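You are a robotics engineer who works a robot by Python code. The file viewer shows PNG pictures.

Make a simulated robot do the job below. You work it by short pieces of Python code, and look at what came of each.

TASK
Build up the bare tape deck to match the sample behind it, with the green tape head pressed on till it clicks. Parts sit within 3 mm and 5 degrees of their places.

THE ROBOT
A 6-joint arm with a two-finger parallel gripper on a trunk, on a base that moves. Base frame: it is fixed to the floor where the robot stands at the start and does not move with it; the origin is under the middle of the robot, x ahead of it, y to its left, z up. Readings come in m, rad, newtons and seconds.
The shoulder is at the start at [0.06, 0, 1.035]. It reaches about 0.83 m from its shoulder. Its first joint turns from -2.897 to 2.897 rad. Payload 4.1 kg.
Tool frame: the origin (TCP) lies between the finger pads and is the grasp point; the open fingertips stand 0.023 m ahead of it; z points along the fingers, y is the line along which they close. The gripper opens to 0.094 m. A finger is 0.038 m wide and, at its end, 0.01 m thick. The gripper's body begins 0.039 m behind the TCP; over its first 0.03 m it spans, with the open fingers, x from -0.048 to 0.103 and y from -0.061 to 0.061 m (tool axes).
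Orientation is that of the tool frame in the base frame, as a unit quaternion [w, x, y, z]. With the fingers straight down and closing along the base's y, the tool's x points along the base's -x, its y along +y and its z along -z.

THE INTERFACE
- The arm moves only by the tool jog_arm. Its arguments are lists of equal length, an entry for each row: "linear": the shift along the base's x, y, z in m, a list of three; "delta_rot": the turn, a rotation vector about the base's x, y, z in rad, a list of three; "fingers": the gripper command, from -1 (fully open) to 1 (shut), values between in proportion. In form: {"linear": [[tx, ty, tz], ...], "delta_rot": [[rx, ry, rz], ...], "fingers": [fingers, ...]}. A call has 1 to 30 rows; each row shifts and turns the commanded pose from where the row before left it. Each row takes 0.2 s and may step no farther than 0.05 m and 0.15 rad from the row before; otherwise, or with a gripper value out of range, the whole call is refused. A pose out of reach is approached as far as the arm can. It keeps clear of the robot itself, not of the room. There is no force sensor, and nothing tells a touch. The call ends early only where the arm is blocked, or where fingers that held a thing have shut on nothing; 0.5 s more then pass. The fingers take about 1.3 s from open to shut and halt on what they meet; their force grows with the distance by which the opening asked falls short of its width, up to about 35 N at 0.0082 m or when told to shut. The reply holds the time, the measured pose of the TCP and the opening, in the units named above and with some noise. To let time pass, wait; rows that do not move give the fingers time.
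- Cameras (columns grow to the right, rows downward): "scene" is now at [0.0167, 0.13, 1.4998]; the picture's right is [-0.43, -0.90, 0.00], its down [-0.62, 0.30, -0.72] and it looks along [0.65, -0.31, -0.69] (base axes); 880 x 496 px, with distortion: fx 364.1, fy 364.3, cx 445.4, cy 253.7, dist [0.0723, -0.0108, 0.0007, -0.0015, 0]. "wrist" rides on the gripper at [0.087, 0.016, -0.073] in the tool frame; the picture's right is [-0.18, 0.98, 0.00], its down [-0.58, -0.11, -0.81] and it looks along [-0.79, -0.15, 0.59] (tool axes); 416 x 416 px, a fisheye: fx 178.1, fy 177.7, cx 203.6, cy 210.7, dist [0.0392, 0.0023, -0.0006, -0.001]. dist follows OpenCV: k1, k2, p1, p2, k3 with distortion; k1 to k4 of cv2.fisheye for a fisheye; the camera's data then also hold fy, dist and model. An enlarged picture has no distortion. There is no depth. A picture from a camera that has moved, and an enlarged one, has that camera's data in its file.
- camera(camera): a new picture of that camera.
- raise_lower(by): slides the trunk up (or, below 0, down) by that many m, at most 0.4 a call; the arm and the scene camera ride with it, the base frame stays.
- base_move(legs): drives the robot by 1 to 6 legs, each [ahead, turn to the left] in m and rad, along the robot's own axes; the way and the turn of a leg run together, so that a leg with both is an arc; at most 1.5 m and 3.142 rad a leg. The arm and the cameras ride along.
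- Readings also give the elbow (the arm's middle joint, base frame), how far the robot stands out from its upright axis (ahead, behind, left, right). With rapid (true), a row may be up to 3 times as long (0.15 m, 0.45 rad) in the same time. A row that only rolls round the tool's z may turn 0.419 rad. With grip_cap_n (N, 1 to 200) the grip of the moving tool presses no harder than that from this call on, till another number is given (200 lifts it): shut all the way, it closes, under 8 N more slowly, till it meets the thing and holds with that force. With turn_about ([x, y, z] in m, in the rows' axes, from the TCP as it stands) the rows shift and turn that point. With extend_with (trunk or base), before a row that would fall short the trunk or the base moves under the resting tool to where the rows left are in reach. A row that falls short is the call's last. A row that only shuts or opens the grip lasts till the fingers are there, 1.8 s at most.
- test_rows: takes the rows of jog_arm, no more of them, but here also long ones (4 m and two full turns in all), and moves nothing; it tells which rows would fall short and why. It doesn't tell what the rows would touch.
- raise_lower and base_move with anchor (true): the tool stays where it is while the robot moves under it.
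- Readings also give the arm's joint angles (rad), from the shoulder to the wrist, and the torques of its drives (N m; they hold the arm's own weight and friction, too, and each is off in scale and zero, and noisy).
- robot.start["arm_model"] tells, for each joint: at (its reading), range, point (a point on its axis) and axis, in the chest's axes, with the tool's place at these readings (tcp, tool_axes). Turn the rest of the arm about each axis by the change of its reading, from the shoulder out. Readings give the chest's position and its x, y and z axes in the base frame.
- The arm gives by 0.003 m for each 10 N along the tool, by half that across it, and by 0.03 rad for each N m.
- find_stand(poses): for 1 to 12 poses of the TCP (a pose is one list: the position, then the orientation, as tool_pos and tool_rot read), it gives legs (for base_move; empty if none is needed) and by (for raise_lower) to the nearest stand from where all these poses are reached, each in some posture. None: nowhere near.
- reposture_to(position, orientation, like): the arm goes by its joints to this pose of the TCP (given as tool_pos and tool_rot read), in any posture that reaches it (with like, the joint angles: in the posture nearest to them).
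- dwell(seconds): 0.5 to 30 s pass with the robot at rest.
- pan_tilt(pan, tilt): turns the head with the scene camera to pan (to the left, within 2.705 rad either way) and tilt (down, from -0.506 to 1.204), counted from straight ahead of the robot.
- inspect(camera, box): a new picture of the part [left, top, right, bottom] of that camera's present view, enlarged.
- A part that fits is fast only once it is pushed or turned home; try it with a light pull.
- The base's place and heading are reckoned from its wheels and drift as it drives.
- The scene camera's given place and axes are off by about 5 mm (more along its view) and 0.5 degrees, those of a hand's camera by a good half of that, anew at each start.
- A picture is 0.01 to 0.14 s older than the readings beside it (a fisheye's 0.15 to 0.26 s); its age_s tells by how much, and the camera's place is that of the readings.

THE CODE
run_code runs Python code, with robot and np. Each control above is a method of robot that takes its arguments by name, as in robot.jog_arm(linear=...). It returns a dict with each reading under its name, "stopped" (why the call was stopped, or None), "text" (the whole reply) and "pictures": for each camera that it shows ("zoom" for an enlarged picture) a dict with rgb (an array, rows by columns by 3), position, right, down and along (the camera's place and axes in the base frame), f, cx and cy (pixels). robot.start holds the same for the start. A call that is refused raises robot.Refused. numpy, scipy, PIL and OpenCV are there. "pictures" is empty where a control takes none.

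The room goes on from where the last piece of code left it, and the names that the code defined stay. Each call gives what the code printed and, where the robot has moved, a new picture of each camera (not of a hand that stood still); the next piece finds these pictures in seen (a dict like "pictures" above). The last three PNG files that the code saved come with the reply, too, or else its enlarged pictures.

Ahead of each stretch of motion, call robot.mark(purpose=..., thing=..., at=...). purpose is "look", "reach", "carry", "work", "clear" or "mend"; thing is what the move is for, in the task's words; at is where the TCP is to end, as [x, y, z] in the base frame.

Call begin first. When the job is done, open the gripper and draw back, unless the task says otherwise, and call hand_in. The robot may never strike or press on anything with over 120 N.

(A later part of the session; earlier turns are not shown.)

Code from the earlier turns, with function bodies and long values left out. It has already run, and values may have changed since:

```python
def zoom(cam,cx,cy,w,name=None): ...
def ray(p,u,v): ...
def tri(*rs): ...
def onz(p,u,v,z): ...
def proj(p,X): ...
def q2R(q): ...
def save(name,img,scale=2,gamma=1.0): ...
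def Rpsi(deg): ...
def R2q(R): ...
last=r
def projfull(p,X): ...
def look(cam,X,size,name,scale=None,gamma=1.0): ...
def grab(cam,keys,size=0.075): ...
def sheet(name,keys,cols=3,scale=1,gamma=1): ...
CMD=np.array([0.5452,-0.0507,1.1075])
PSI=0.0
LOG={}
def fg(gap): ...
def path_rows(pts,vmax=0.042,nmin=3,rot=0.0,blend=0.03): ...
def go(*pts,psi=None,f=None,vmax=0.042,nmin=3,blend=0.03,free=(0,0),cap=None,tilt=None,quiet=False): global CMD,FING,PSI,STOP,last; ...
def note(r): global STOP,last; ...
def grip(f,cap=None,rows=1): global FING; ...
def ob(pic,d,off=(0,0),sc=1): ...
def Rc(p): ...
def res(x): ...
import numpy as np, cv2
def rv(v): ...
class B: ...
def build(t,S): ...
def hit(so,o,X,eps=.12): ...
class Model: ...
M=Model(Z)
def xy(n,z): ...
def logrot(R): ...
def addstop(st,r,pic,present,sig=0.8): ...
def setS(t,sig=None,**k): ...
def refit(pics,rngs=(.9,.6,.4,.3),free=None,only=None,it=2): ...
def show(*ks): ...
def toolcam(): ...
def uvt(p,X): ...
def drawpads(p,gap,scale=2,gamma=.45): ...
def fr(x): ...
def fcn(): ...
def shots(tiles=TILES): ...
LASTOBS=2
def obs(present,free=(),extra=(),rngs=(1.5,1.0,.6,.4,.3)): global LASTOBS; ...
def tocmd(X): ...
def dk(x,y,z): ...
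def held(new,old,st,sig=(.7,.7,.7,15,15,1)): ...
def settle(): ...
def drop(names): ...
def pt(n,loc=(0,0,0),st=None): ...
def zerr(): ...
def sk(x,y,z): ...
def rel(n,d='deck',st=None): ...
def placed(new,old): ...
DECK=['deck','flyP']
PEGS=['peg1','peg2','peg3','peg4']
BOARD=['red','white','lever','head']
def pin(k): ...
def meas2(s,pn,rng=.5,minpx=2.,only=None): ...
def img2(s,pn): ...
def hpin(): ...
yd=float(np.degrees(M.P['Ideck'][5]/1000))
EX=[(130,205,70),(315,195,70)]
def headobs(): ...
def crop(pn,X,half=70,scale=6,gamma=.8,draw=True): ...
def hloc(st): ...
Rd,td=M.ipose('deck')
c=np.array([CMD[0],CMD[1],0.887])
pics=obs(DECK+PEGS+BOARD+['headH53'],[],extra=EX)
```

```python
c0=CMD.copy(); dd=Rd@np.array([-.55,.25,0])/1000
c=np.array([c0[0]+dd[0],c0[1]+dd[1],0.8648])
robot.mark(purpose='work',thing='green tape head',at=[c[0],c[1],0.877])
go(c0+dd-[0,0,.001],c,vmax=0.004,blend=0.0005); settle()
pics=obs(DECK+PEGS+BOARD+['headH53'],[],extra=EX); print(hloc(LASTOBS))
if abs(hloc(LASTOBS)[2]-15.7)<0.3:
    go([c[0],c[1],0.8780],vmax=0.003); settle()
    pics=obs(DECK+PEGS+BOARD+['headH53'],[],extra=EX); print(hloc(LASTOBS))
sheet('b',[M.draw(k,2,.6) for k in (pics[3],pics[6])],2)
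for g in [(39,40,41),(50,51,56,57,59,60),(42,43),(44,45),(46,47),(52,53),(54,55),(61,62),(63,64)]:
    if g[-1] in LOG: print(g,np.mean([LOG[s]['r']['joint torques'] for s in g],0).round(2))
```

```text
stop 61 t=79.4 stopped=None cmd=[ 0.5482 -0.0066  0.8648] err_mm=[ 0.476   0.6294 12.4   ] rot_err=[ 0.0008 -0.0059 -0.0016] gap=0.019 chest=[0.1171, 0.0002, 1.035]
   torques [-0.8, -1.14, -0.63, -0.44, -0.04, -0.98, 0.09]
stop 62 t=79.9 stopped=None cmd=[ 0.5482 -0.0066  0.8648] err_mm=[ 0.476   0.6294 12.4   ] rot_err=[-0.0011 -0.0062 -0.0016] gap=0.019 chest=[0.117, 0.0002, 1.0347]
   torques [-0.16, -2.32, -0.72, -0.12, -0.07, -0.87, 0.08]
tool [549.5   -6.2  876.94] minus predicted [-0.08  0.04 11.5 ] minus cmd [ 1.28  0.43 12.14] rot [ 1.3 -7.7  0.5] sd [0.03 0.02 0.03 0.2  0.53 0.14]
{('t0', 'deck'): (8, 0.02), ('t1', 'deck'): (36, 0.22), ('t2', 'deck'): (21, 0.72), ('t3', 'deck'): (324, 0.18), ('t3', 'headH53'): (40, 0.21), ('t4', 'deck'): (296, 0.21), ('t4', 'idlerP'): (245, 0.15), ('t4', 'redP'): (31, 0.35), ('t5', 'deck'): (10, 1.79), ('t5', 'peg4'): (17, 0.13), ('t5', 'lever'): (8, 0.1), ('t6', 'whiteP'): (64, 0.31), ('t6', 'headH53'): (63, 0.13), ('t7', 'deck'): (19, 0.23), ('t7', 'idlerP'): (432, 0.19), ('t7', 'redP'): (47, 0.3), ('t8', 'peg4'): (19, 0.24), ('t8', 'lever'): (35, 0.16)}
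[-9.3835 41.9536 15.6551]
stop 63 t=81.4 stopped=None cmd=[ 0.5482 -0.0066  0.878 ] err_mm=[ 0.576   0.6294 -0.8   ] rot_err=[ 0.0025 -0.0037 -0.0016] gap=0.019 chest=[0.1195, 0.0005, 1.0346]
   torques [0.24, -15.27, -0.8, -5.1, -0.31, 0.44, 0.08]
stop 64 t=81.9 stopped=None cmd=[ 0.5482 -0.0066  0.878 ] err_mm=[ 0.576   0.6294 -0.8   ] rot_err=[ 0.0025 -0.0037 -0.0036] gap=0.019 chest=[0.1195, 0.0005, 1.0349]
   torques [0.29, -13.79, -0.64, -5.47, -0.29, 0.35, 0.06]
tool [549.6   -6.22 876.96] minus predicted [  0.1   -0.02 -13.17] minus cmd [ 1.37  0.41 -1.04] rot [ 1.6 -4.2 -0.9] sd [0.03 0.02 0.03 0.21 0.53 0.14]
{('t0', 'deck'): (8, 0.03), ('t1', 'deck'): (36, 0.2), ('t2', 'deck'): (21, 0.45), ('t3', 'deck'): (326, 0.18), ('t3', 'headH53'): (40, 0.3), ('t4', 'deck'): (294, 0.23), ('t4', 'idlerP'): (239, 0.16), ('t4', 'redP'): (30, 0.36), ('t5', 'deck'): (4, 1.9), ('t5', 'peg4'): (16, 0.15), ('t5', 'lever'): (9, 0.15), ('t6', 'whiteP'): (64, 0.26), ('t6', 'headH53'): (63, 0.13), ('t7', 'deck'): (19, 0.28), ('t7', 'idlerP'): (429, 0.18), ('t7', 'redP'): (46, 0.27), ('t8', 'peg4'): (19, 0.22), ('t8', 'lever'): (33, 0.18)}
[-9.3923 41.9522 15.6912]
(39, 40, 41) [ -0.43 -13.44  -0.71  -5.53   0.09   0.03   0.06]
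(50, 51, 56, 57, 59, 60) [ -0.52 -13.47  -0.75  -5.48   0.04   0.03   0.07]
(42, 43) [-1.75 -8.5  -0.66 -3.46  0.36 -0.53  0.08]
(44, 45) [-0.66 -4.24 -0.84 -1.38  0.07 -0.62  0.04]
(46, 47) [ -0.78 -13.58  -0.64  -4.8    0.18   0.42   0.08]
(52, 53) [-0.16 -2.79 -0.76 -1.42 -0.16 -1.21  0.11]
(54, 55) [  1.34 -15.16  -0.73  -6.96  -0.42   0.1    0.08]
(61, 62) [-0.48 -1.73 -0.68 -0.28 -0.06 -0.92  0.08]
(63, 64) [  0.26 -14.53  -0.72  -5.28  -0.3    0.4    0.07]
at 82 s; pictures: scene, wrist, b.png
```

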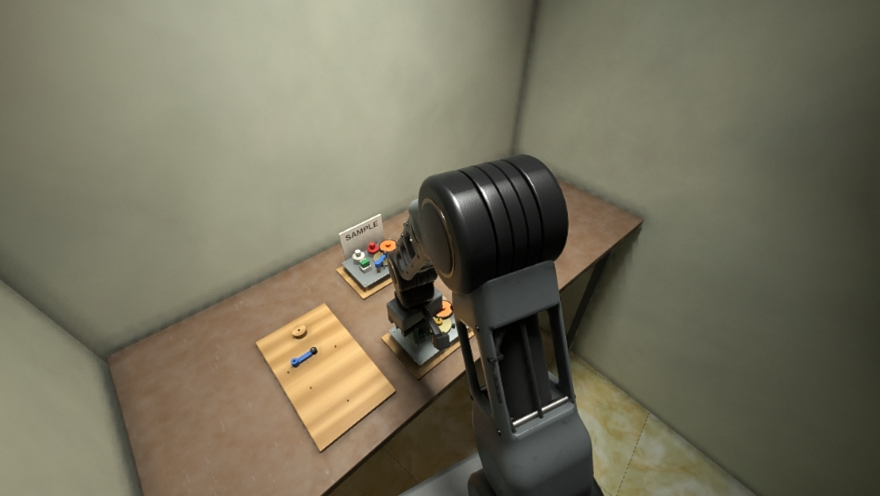

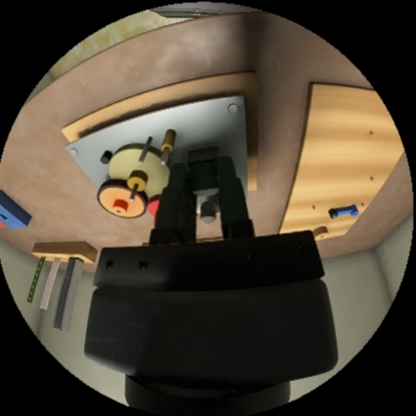

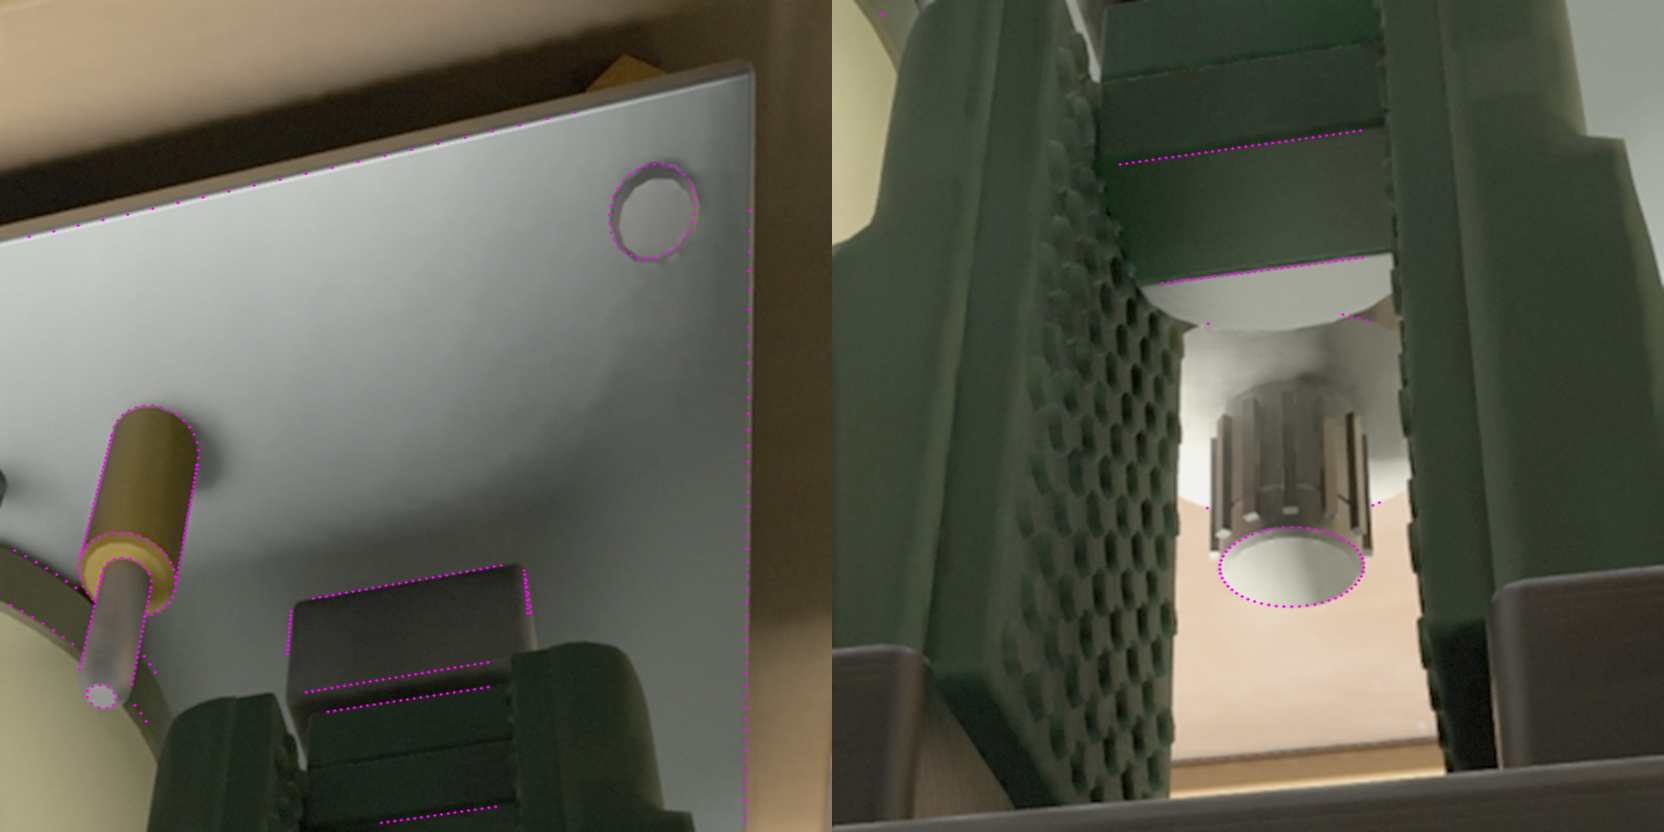

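```python
M.add('headP','head',dk(-3.48,41.85,15.8),yd,sig=(.5,.5,.7,5,5,20)); DECK.append('headP')
yl=float(np.degrees(M.P['Ilever'][5]/1000)); psi=yl+180
tgt=pt('lever',(-8.5,0,8.2+23)); c=(tgt-[1.2,.5,-.1])/1000; print(psi,tgt)
print(robot.test_rows(linear=[[0,0,.05],(c-CMD).tolist(),[0,0,-.05],[0,0,.08],(pin('L')/1000+[0,0,.06]-c-[0,0,.08]).tolist(),[0,0,-.05]],delta_rot=[[0,0,0],[0,0,np.radians(psi-PSI)],[0,0,0],[0,0,0],[0,0,np.radians(26)],[0,0,0]],fingers=[0]*6)['text'])
robot.mark(purpose='clear',thing='green tape head',at=CMD.tolist())
grip(fg(0.027))
robot.mark(purpose='reach',thing='blue pinch roller lever',at=(tgt/1000).tolist())
go([CMD[0],CMD[1],0.925],[c[0],c[1],0.90],c,psi=psi,f=fg(0.024),blend=0.03,vmax=0.033,free=(0.022,0.022))
if np.linalg.norm(np.array(last['tool_pos'])*1000-tgt)<3:
    grip(1,cap=25)
    BOARD.remove('lever')
    M.add('leverG','lever',M.P['Ilever'][:3],yl,sig=(2,2,.1,2,2,50))
    pics=obs(DECK+PEGS+['leverG'],['IleverG'],extra=[(110,235,80),(300,215,70)],rngs=(2,1.5,1,.6,.4,.3))
    sheet('a',[M.draw(k,1) for k in pics],3)
```

```text
107.56001313535909 [614.8416 243.7032 841.6337]
every row is in reach
stop 65 t=82.7 stopped=None cmd=[ 0.5482 -0.0066  0.878 ] err_mm=[ 1.776  -0.9706  0.2   ] rot_err=[ 0.0023 -0.0017 -0.0036] gap=0.0269 chest=[0.1193, 0.0003, 1.035]
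   torques [-0.5, -13.83, -0.84, -5.38, -0.03, 0.07, 0.11]
stop 66 t=86.9 stopped=None cmd=[0.6136 0.2432 0.8417] err_mm=[ 0.7584  0.7968 -0.0337] rot_err=[ 0.004   0.002  -0.0027] gap=0.0239 chest=[0.1192, 0.0003, 1.0349]
   torques [0.31, -18.34, -0.9, -6.69, -0.02, 0.06, 0.06]
stop 67 t=88.1 stopped=None cmd=[0.6136 0.2432 0.8417] err_mm=[ 0.9584  0.4968 -0.2337] rot_err=[ 0.0012  0.0016 -0.0027] gap=0.0128 chest=[0.1193, 0.0004, 1.0349]
   torques [-0.85, -18.47, -0.41, -6.39, -0.02, 0.07, 0.11]
tool [614.92 242.56 841.65] minus predicted [-0.1  -1.05  0.95] minus cmd [ 1.27 -0.64 -0.09] rot [ 4.1 -0.1  0.6] sd [0.14 0.12 0.11 1.28 1.26 1.14]
{('t0', 'peg4'): (17, 2.39), ('t0', 'leverG'): (5, 0.28), ('t1', 'leverG'): (32, 0.17), ('t3', 'leverG'): (247, 0.15), ('t5', 'peg2'): (26, 0.73), ('t6', 'leverG'): (66, 0.12)}
IleverG [  617.29   235.51   810.38    -0.13     0.22 -1277.01] sd [0.13 0.13 0.09 1.69 1.76 1.45]
at 88 s; pictures: scene, wrist, a.png
```

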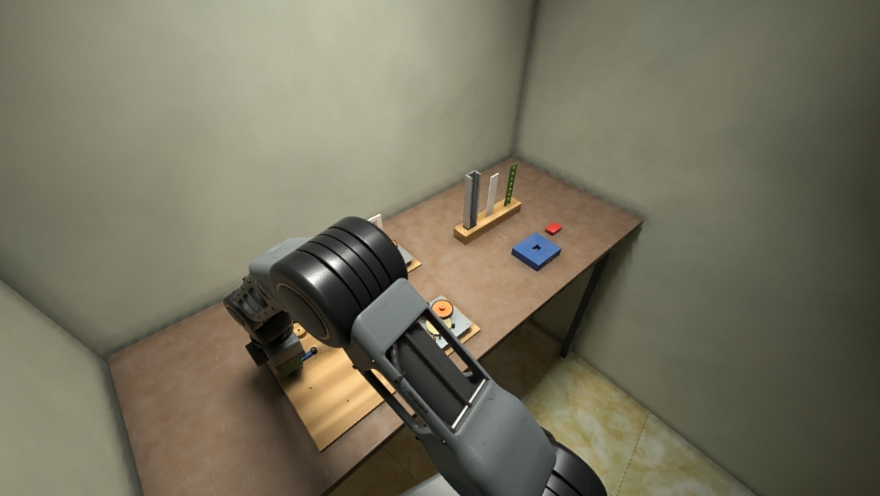

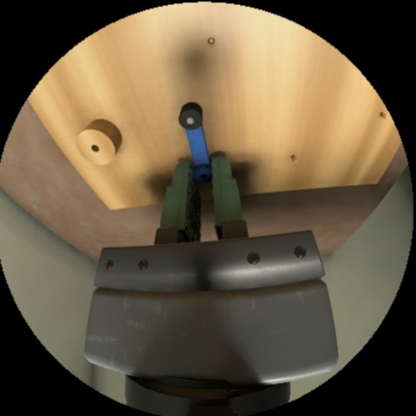

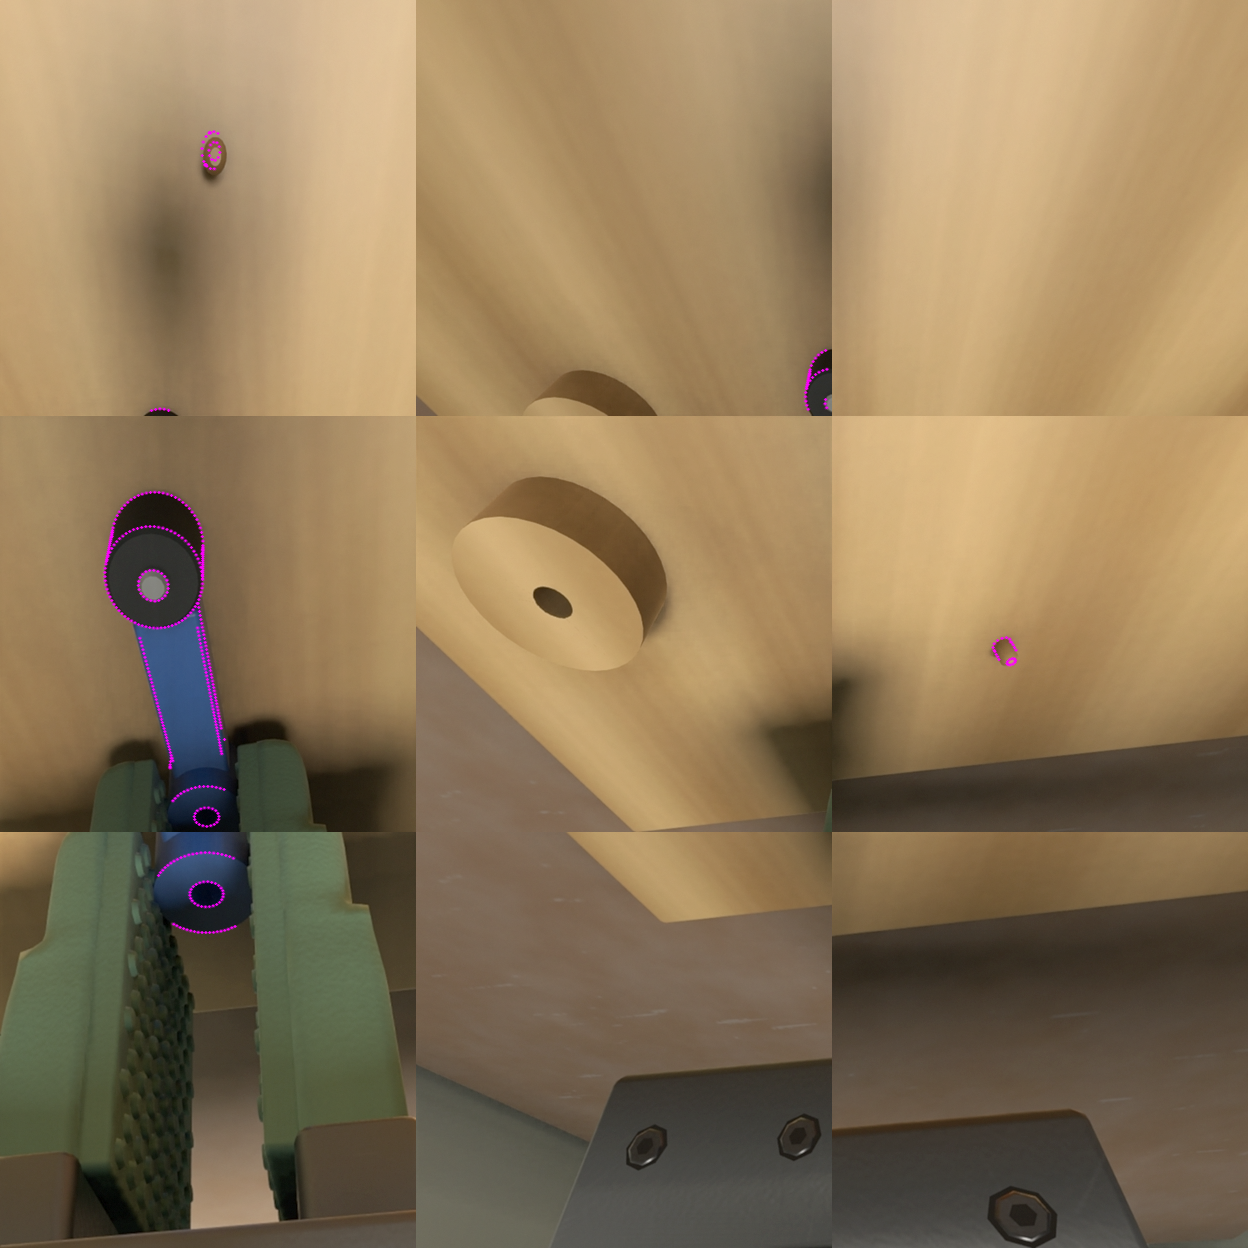

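```python
k='T%d'%LASTOBS
for n in (k,'IleverG'): M.P[n][:2]+=[.2,.6]
refit(pics,(.8,.6,.4,.3),[k,'IleverG']); show(k,'IleverG'); print({q:round(float(np.median(np.abs(M.res(q)))),2) for q in M.M if q[0] in pics})
held('leverH','leverG',LASTOBS,sig=(.4,.15,.25,4,8,30))
psi=(yd-64.5-np.degrees((M.P['IleverH'][5]+0.5)/1000))%360
off=rv([0,0,np.radians(psi)*1000])@M.P['IleverH'][:3]
tgt=pin('L')+[0,0,5]-off; c=(tgt-[1.2,.3,0])/1000; print(psi,tgt)
robot.mark(purpose='carry',thing='blue pinch roller lever',at=(tgt/1000).tolist())
go([CMD[0],CMD[1],0.912],[c[0],c[1],0.937],c,psi=float(psi),blend=0.03,vmax=0.03,free=(0.025,0.02)); settle()
pics=obs(DECK+PEGS+['leverH'],['IleverH','IheadP'],extra=[(130,205,70),(70,140,70)],rngs=(2,1.5,1,.6,.4,.3))
print('left',pin('L')-pt('leverH'),'lever',rel('leverH'),'head',rel('headP'))
sheet('a',[M.draw(k,1) for k in pics],3);sheet('b',[M.draw(k,2,.6) for k in (pics[3],pics[6])],2)
```

```text
T67 [615.35 243.21 841.71   2.94  -1.44   1.35] sd [0.16 0.08 0.12 1.28 1.29 1.29]
IleverG [  617.7    236.17   810.42     0.02     0.32 -1278.9 ] sd [0.15 0.1  0.1  1.69 1.76 1.58]
{('w67_t0', 'peg4'): 0.46, ('w67_t0', 'leverG'): 0.24, ('w67_t1', 'leverG'): 0.17, ('w67_t3', 'leverG'): 0.14, ('w67_t5', 'peg2'): 1.63, ('w67_t6', 'leverG'): 0.11}
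leverH [  -7.54   -0.09  -31.26    1.37    3.87 3128.34]
132.56480943341222 [522.4078 -28.0691 902.9601]
stop 68 t=92.2 stopped=None cmd=[ 0.5212 -0.0284  0.903 ] err_mm=[ 1.5922 -1.0309 -1.7601] rot_err=[ 0.0018 -0.0008 -0.0037] gap=0.0128 chest=[0.1192, 0.0003, 1.0349]
   torques [-0.47, -11.66, -0.94, -6.08, 0.05, -0.09, 0.13]
stop 69 t=92.7 stopped=None cmd=[ 0.5212 -0.0284  0.903 ] err_mm=[ 2.0922 -1.0309 -1.8601] rot_err=[ 0.0018 -0.0008 -0.0037] gap=0.0128 chest=[0.1193, 0.0003, 1.0349]
   torques [-0.65, -11.95, -0.7, -5.61, 0.01, -0.01, 0.09]
tool [524.11 -29.39 903.37] minus predicted [ 1.2  -1.02  0.43] minus cmd [ 2.91 -1.02  0.41] rot [ 2.7  2.2 -0.6] sd [0.04 0.03 0.05 0.36 0.72 0.2 ]
{('t0', 'deck'): (120, 0.57), ('t0', 'idlerP'): (354, 0.28), ('t0', 'redP'): (26, 0.16), ('t1', 'deck'): (49, 0.62), ('t1', 'idlerP'): (308, 0.27), ('t1', 'redP'): (147, 0.39), ('t1', 'leverH'): (34, 0.21), ('t2', 'deck'): (77, 0.64), ('t3', 'deck'): (255, 0.42), ('t3', 'idlerP'): (13, 0.4), ('t3', 'headP'): (86, 0.25), ('t3', 'leverH'): (282, 0.25), ('t4', 'deck'): (96, 0.82), ('t4', 'redP'): (122, 0.53), ('t4', 'whiteP'): (175, 0.19), ('t4', 'headP'): (39, 0.13), ('t4', 'peg4'): (20, 0.36), ('t6', 'leverH'): (59, 0.25), ('t7', 'deck'): (21, 1.39), ('t7', 'whiteP'): (10, 0.29), ('t7', 'headP'): (30, 0.09), ('t7', 'peg1'): (20, 0.47), ('t7', 'peg2'): (17, 0.37), ('t8', 'deck'): (26, 0.7), ('t8', 'redP'): (32, 0.55)}
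IleverH [  -7.54   -0.11  -31.29    0.      3.64 3128.31] sd [0.09 0.05 0.08 2.68 2.72 1.27]
IheadP [552.61  -5.07 846.5    1.75   2.46 286.01] sd [0.07 0.22 0.25 4.48 3.82 2.93]
left [-1.651   1.224  -5.3535] lever (array([-34.41,  20.25,  41.05]), -64.57, array([-0.2,  0.3])) head (array([-3.61, 42.18, 15.48]), 0.05, array([ 1.9, -2.2]))
at 93 s; pictures: scene, wrist, a.png, b.png
```

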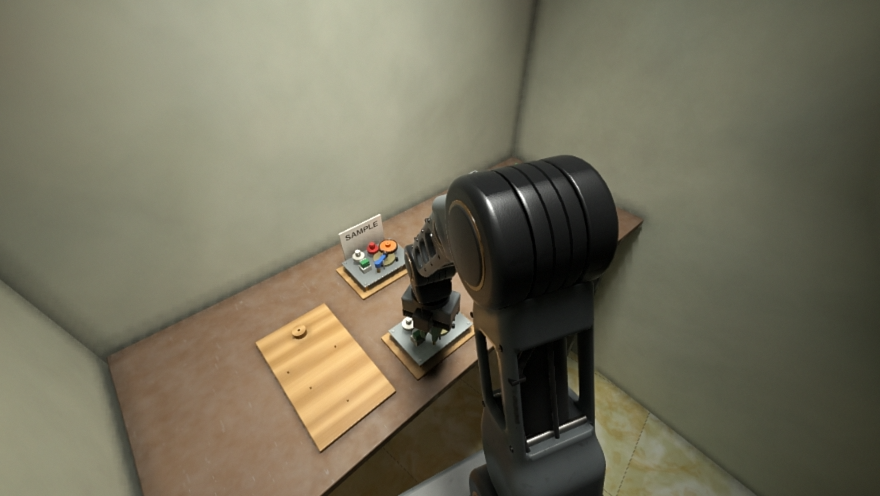

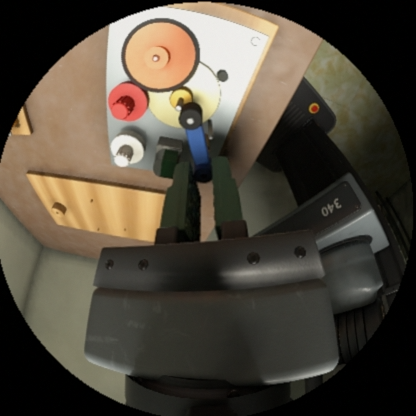

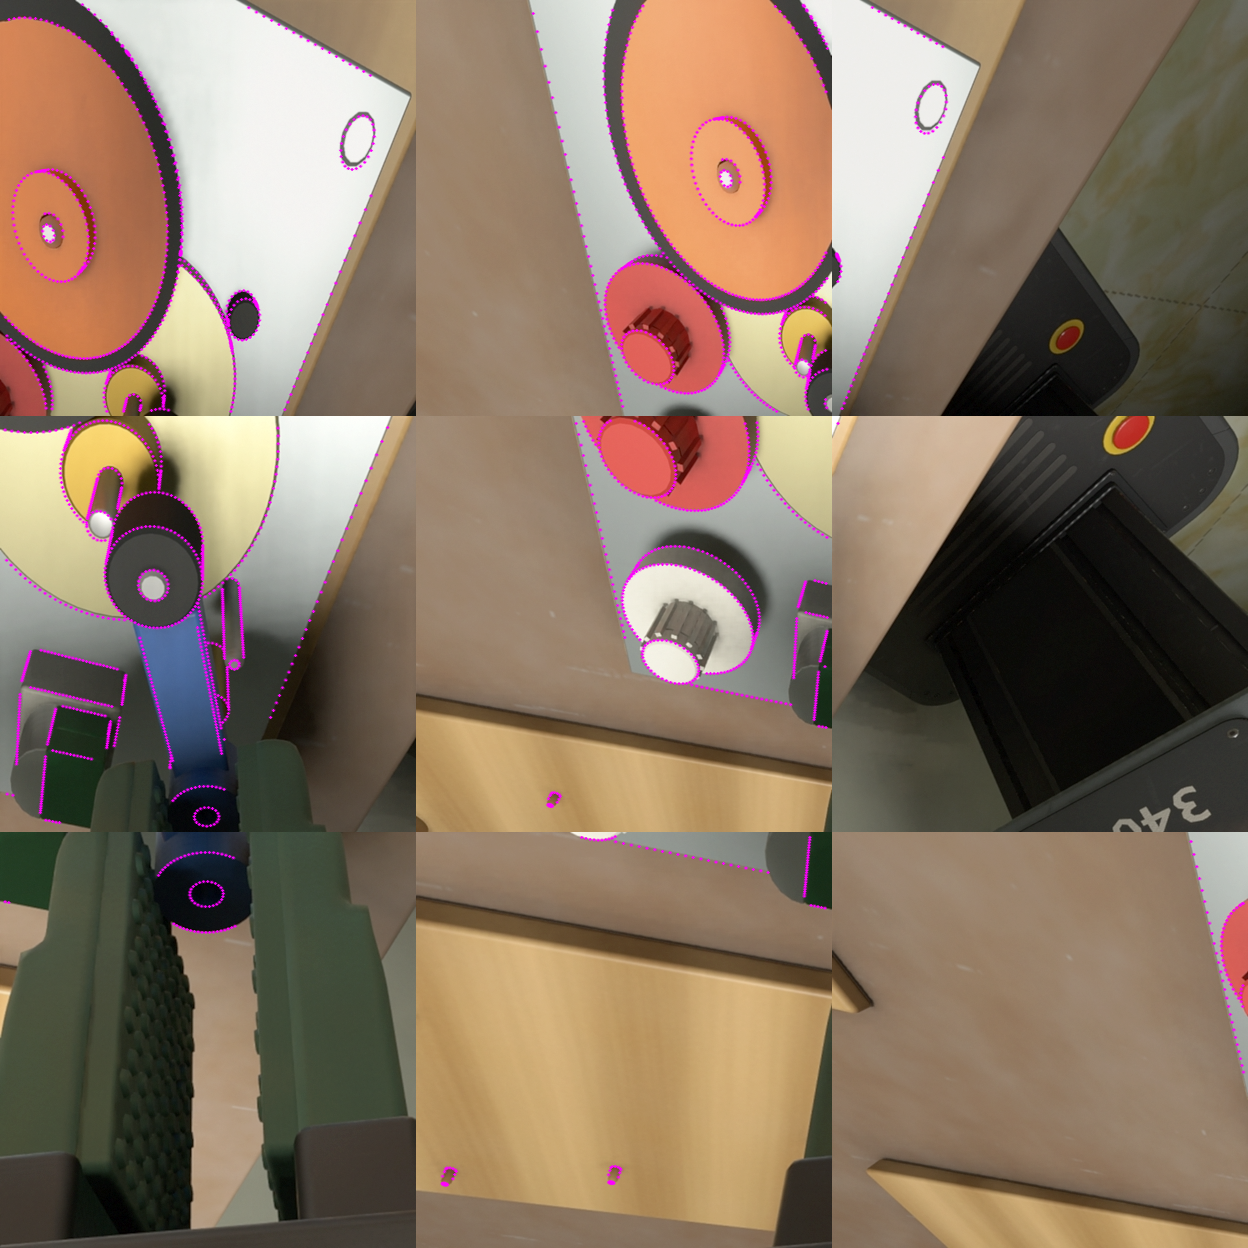

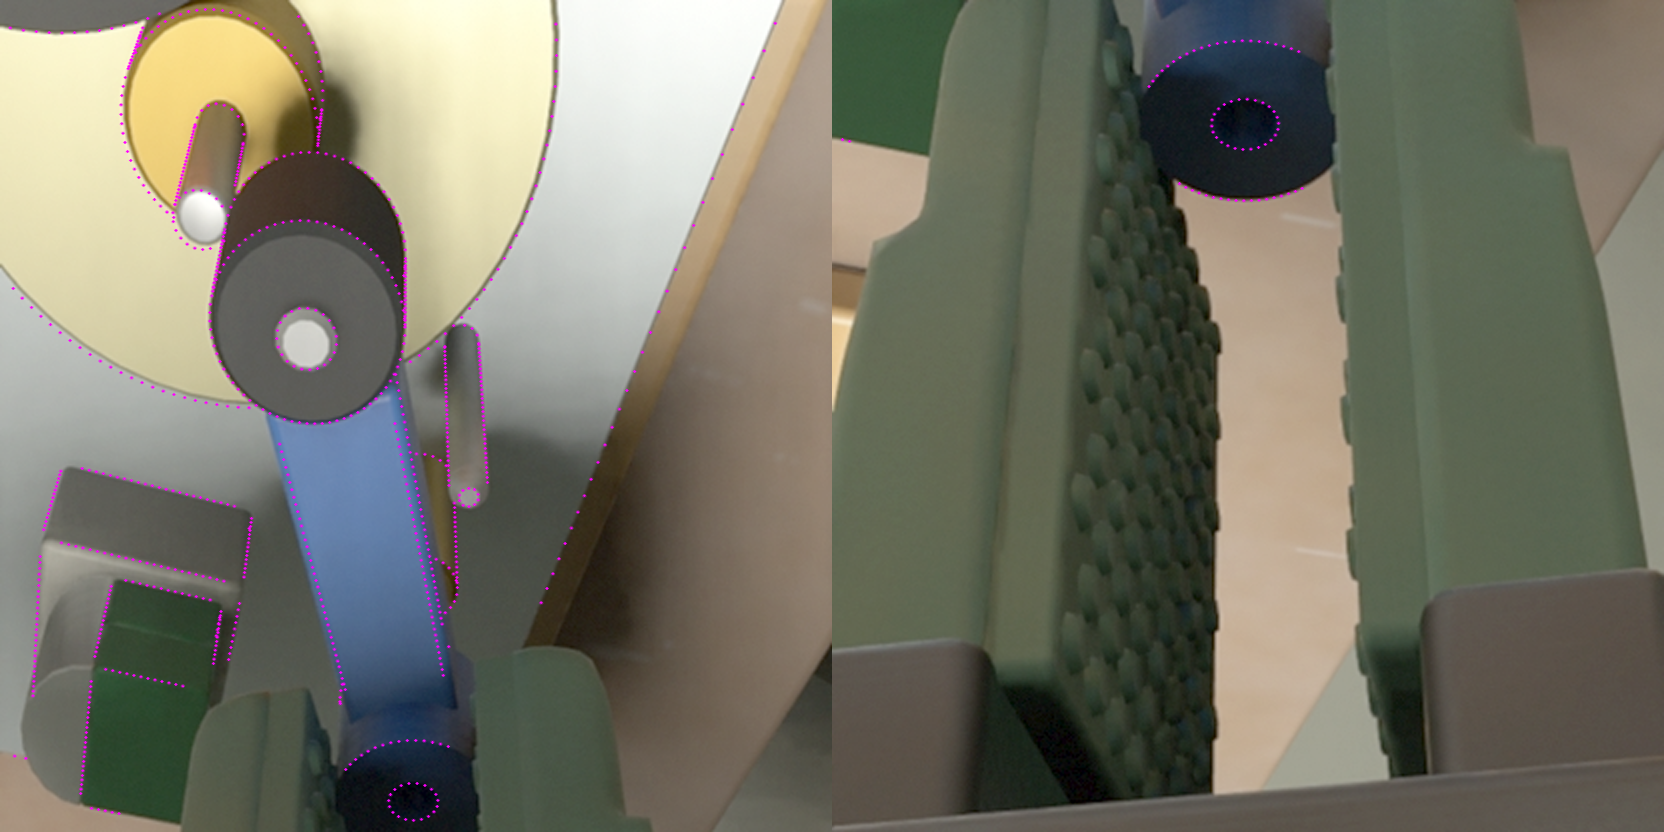

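```python
d=pin('L')+[0,0,2.0]-pt('leverH'); c=CMD+d/1000
robot.mark(purpose='carry',thing='blue pinch roller lever',at=c.tolist())
go(c,psi=PSI+0.5,vmax=0.003); settle()
EX=[(130,215,70),(70,140,70)]
pics=obs(DECK+PEGS+['leverH'],['IleverH'],extra=EX)
def gaps():
    R,t=M.ipose('leverH',LASTOBS)
    print('left',pin('L')-pt('leverH'),'lever',rel('leverH'),'roller gap',np.linalg.norm((pt('leverH',(40.25,0,0))-pt('flyP'))[:2])-8.5,'stop pin',(pin('S')-t)@R)
gaps(); save('a',M.draw(pics[3],2,.6),1)
```

```text
stop 70 t=93.6 stopped=None cmd=[ 0.5196 -0.0271  0.8996] err_mm=[2.6432 0.0451 1.4934] rot_err=[ 0.0008  0.0018 -0.0016] gap=0.0128 chest=[0.1193, 0.0003, 1.0349]
   torques [-0.28, -11.69, -0.83, -5.76, 0.0, 0.01, 0.06]
stop 71 t=94.1 stopped=None cmd=[ 0.5196 -0.0271  0.8996] err_mm=[ 2.6432 -0.0549  1.5934] rot_err=[ 0.0008  0.0018 -0.0016] gap=0.0128 chest=[0.1193, 0.0003, 1.0349]
   torques [-0.61, -11.97, -0.86, -5.65, 0.05, 0.0, 0.08]
tool [521.98 -28.3  899.86] minus predicted [-0.48 -0.14 -0.16] minus cmd [ 2.43 -1.16  0.25] rot [ 2.7  2.5 -0.7] sd [0.03 0.02 0.04 0.34 0.57 0.18]
{('t0', 'deck'): (118, 0.48), ('t0', 'idlerP'): (326, 0.31), ('t0', 'redP'): (28, 0.13), ('t1', 'deck'): (49, 0.65), ('t1', 'idlerP'): (296, 0.32), ('t1', 'redP'): (153, 0.37), ('t1', 'leverH'): (34, 0.19), ('t2', 'deck'): (69, 0.64), ('t3', 'deck'): (252, 0.43), ('t3', 'idlerP'): (5, 0.56), ('t3', 'headP'): (94, 0.19), ('t3', 'leverH'): (281, 0.24), ('t4', 'deck'): (98, 0.9), ('t4', 'redP'): (111, 0.5), ('t4', 'whiteP'): (181, 0.19), ('t4', 'headP'): (46, 0.08), ('t4', 'peg4'): (20, 0.28), ('t6', 'leverH'): (59, 0.22), ('t7', 'headP'): (12, 0.06), ('t7', 'peg1'): (20, 0.36), ('t7', 'peg2'): (17, 0.4), ('t8', 'deck'): (33, 0.79), ('t8', 'redP'): (53, 0.58)}
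IleverH [  -7.52   -0.11  -31.31   -0.      3.12 3128.44] sd [0.07 0.04 0.06 2.18 2.01 0.93]
left [ 0.4595  0.0755 -1.8182] lever (array([-36.11,  21.94,  37.51]), -64.06, array([ 0.3, -0.3])) roller gap 1.3461733594287235 stop pin [15.3171 -6.8843 -7.7885]
at 94 s; pictures: scene, wrist, a.png
```

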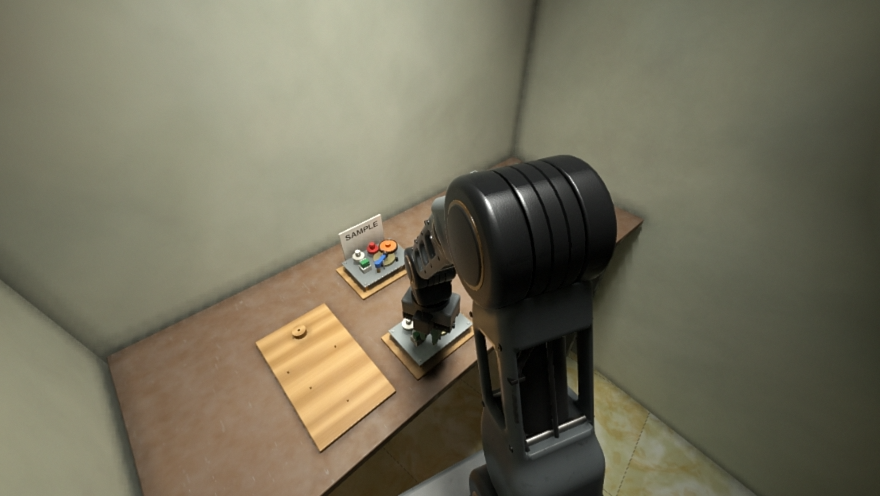

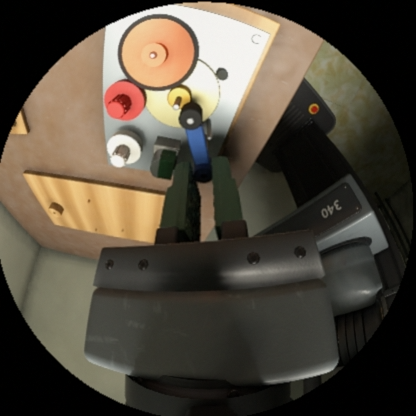

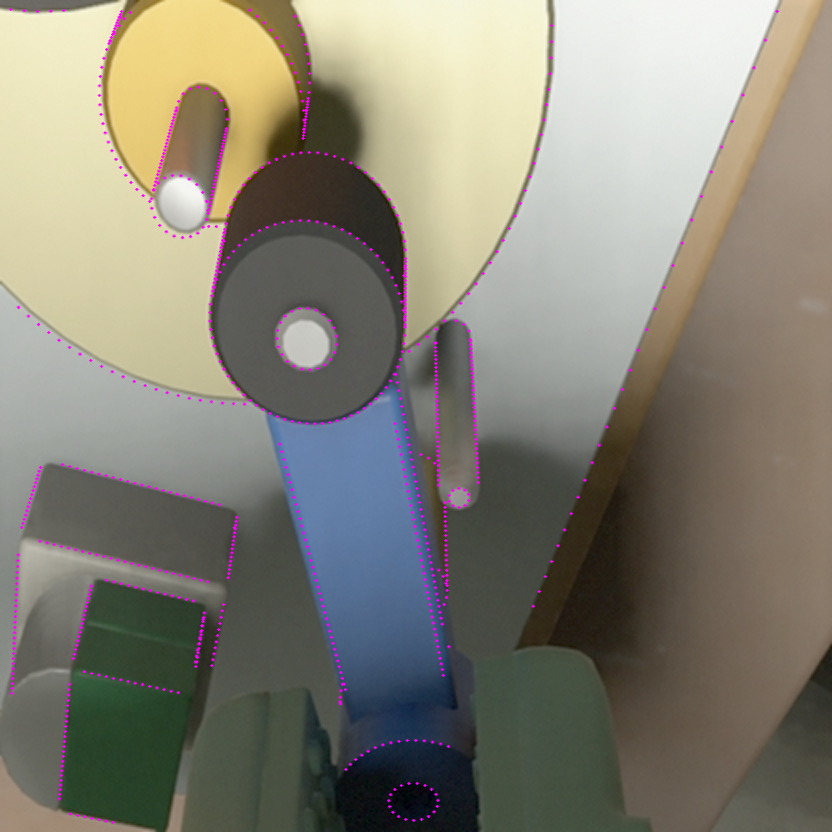

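```python
c0=CMD.copy(); end=c0+np.array([.45,.1,-17.1])/1000
robot.mark(purpose='carry',thing='blue pinch roller lever',at=end.tolist())
go(c0+np.array([.45,.1,-.8])/1000,end,vmax=0.003,blend=0.0005); settle()
M.inst['leverH2']=('lever','tool'); M.par('IleverH2',M.P['IleverH'].copy(),np.array([.5,.2,1,5,30,30.]))
pics=obs(DECK+PEGS+['leverH2'],['IleverH2'],extra=EX)
print('lever',rel('leverH2'),'sample',rel('Xlever','Xdeck'))
sheet('b',[M.draw(k,2,.6) for k in (pics[3],pics[6])],2)
```

```text
stop 72 t=96.1 stopped=None cmd=[ 0.52   -0.027   0.8825] err_mm=[ 1.3932  0.0451 -0.0066] rot_err=[ 0.0008  0.0018 -0.0016] gap=0.0128 chest=[0.1191, 0.0002, 1.035]
   torques [-0.49, -10.68, -0.73, -4.51, 0.0, -0.14, 0.1]
stop 73 t=96.6 stopped=None cmd=[ 0.52   -0.027   0.8825] err_mm=[ 1.3932  0.0451 -0.0066] rot_err=[ 0.      0.     -0.0016] gap=0.0128 chest=[0.1191, 0.0002, 1.0349]
   torques [-0.51, -11.39, -0.79, -4.51, 0.11, -0.01, 0.07]
tool [522.39 -27.84 882.83] minus predicted [-0.04  0.36  0.07] minus cmd [ 2.39 -0.79  0.32] rot [ 1.7  2.4 -0.1] sd [0.02 0.02 0.03 0.45 0.55 0.21]
{('t0', 'deck'): (120, 0.46), ('t0', 'idlerP'): (306, 0.33), ('t0', 'redP'): (12, 0.15), ('t1', 'deck'): (34, 0.55), ('t1', 'idlerP'): (309, 0.34), ('t1', 'redP'): (147, 0.44), ('t1', 'leverH2'): (34, 0.16), ('t2', 'deck'): (75, 0.67), ('t3', 'deck'): (195, 0.41), ('t3', 'idlerP'): (23, 0.48), ('t3', 'headP'): (43, 0.34), ('t3', 'leverH2'): (263, 0.26), ('t4', 'deck'): (91, 0.72), ('t4', 'redP'): (157, 0.62), ('t4', 'whiteP'): (194, 0.27), ('t4', 'headP'): (48, 0.14), ('t4', 'peg4'): (6, 0.39), ('t5', 'deck'): (6, 1.1), ('t6', 'deck'): (29, 0.34), ('t6', 'leverH2'): (62, 0.27), ('t7', 'deck'): (18, 1.56), ('t7', 'whiteP'): (31, 0.26), ('t7', 'headP'): (45, 0.2), ('t8', 'deck'): (23, 0.57),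 ('t8', 'idlerP'): (11, 0.5), ('t8', 'redP'): (88, 0.63), ('t8', 'whiteP'): (34, 0.08)}
IleverH2 [  -7.49   -0.11  -31.35   -0.45    2.66 3128.65] sd [0.1  0.06 0.09 2.93 2.89 1.2 ]
lever (array([-35.6 ,  22.26,  20.45]), -64.02, array([0.2, 0. ])) sample (array([-35.65,  21.84,  20.69]), -63.48, array([0.4, 0.7]))
at 97 s; pictures: scene, wrist, b.png
```

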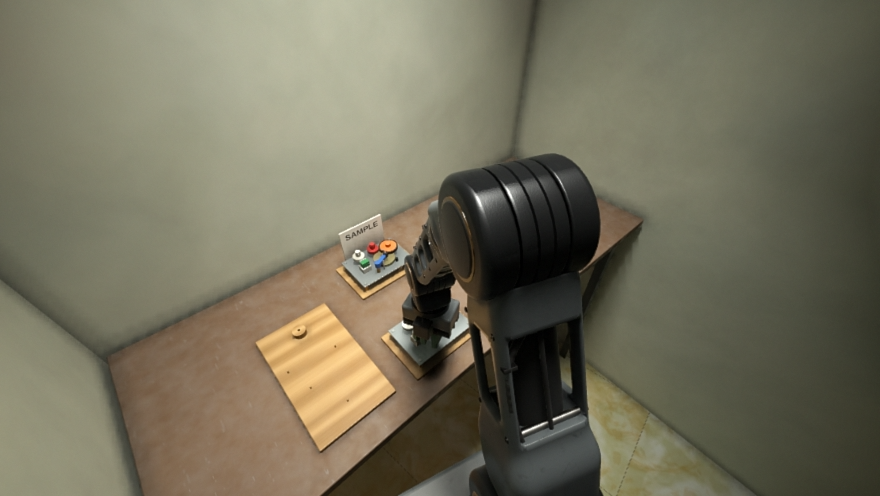

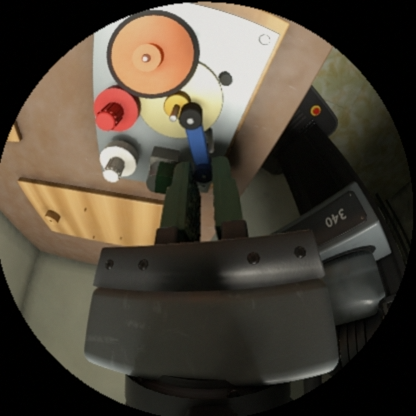

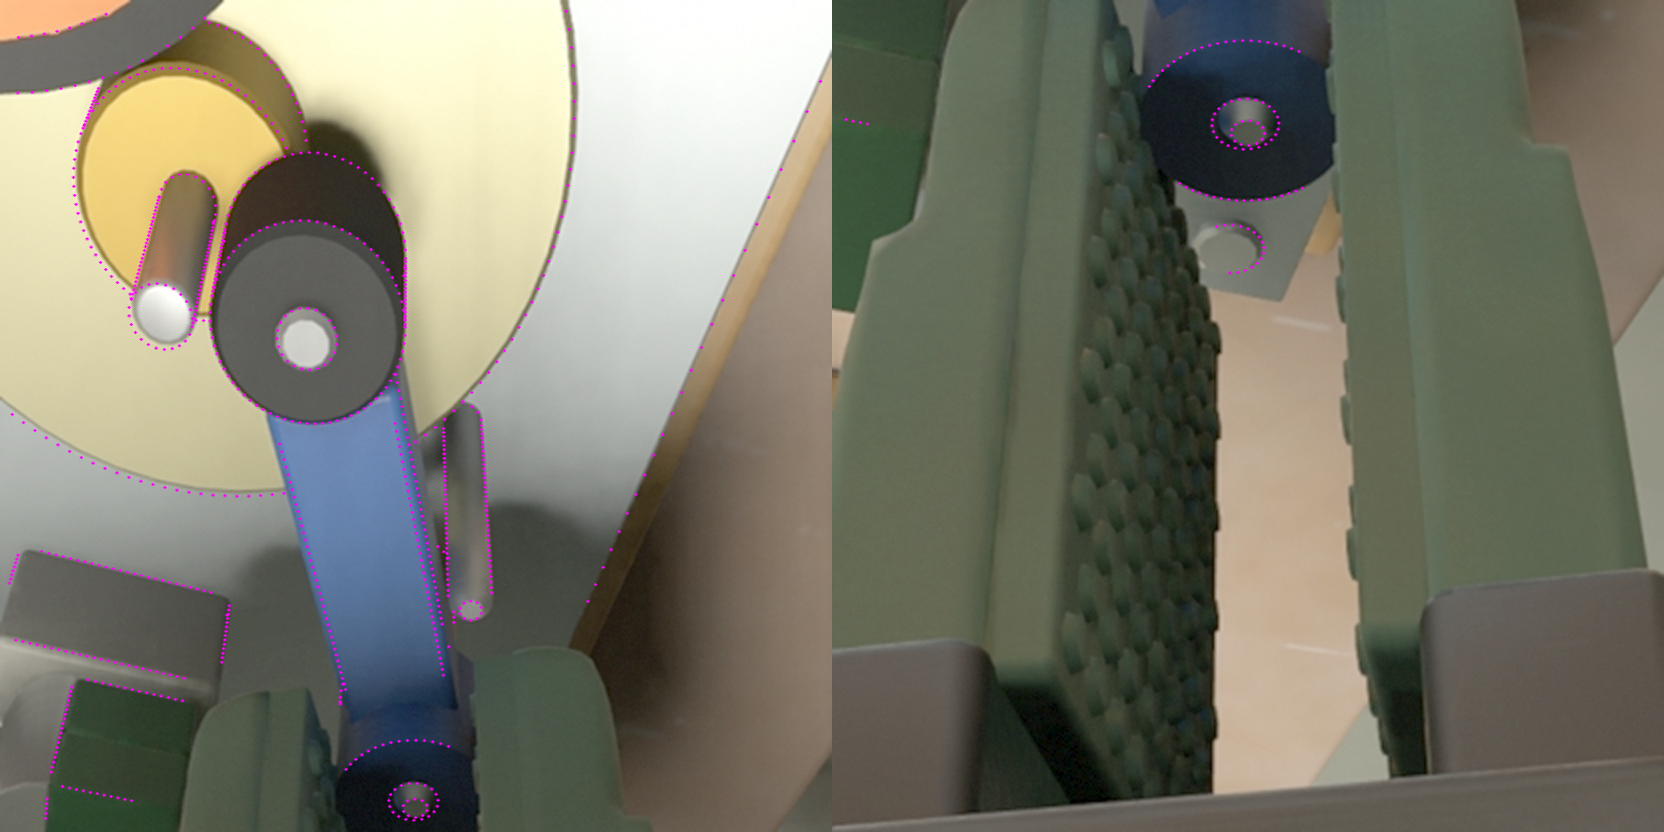

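```python
placed('leverP','leverH2'); DECK.append('leverP')
robot.mark(purpose='clear',thing='blue pinch roller lever',at=[0.515,-0.035,1.08])
grip(fg(0.019))
go([CMD[0],CMD[1],0.96],[0.515,-0.035,1.08],f=-1,blend=0.03,vmax=0.035,free=(0.03,0.02)); settle()
look('scene',dk(0,0,15)/1000,0.24,'fin_s'); look('wrist',dk(0,0,15)/1000,0.15,'fin_w'); look('scene',pt('Xdeck',(0,0,15))/1000,0.24,'fin_x')
```

```text
stop 74 t=97.5 stopped=None cmd=[ 0.52   -0.027   0.8825] err_mm=[ 1.5932  0.6451 -1.1066] rot_err=[ 0.      0.     -0.0016] gap=0.0192 chest=[0.1192, 0.0002, 1.0349]
   torques [-0.47, -12.45, -0.82, -5.39, 0.05, 0.03, 0.01]
stop 75 t=99.8 stopped=None cmd=[ 0.515 -0.035  1.08 ] err_mm=[ 0.7  1.  -1.6] rot_err=[ 0.0002 -0.0045 -0.0016] gap=0.0938 chest=[0.1192, 0.0003, 1.0349]
   torques [-0.6, -8.42, -0.71, -7.7, 0.0, -0.03, 0.08]
stop 76 t=100.3 stopped=None cmd=[ 0.515 -0.035  1.08 ] err_mm=[ 0.9  0.8 -1.8] rot_err=[ 0.0002 -0.0045 -0.0016] gap=0.0938 chest=[0.1193, 0.0003, 1.0349]
   torques [-0.74, -8.52, -0.76, -7.83, 0.01, -0.03, 0.05]
at 100 s; pictures: scene, wrist, fin_s.png, fin_w.png, fin_x.png
```

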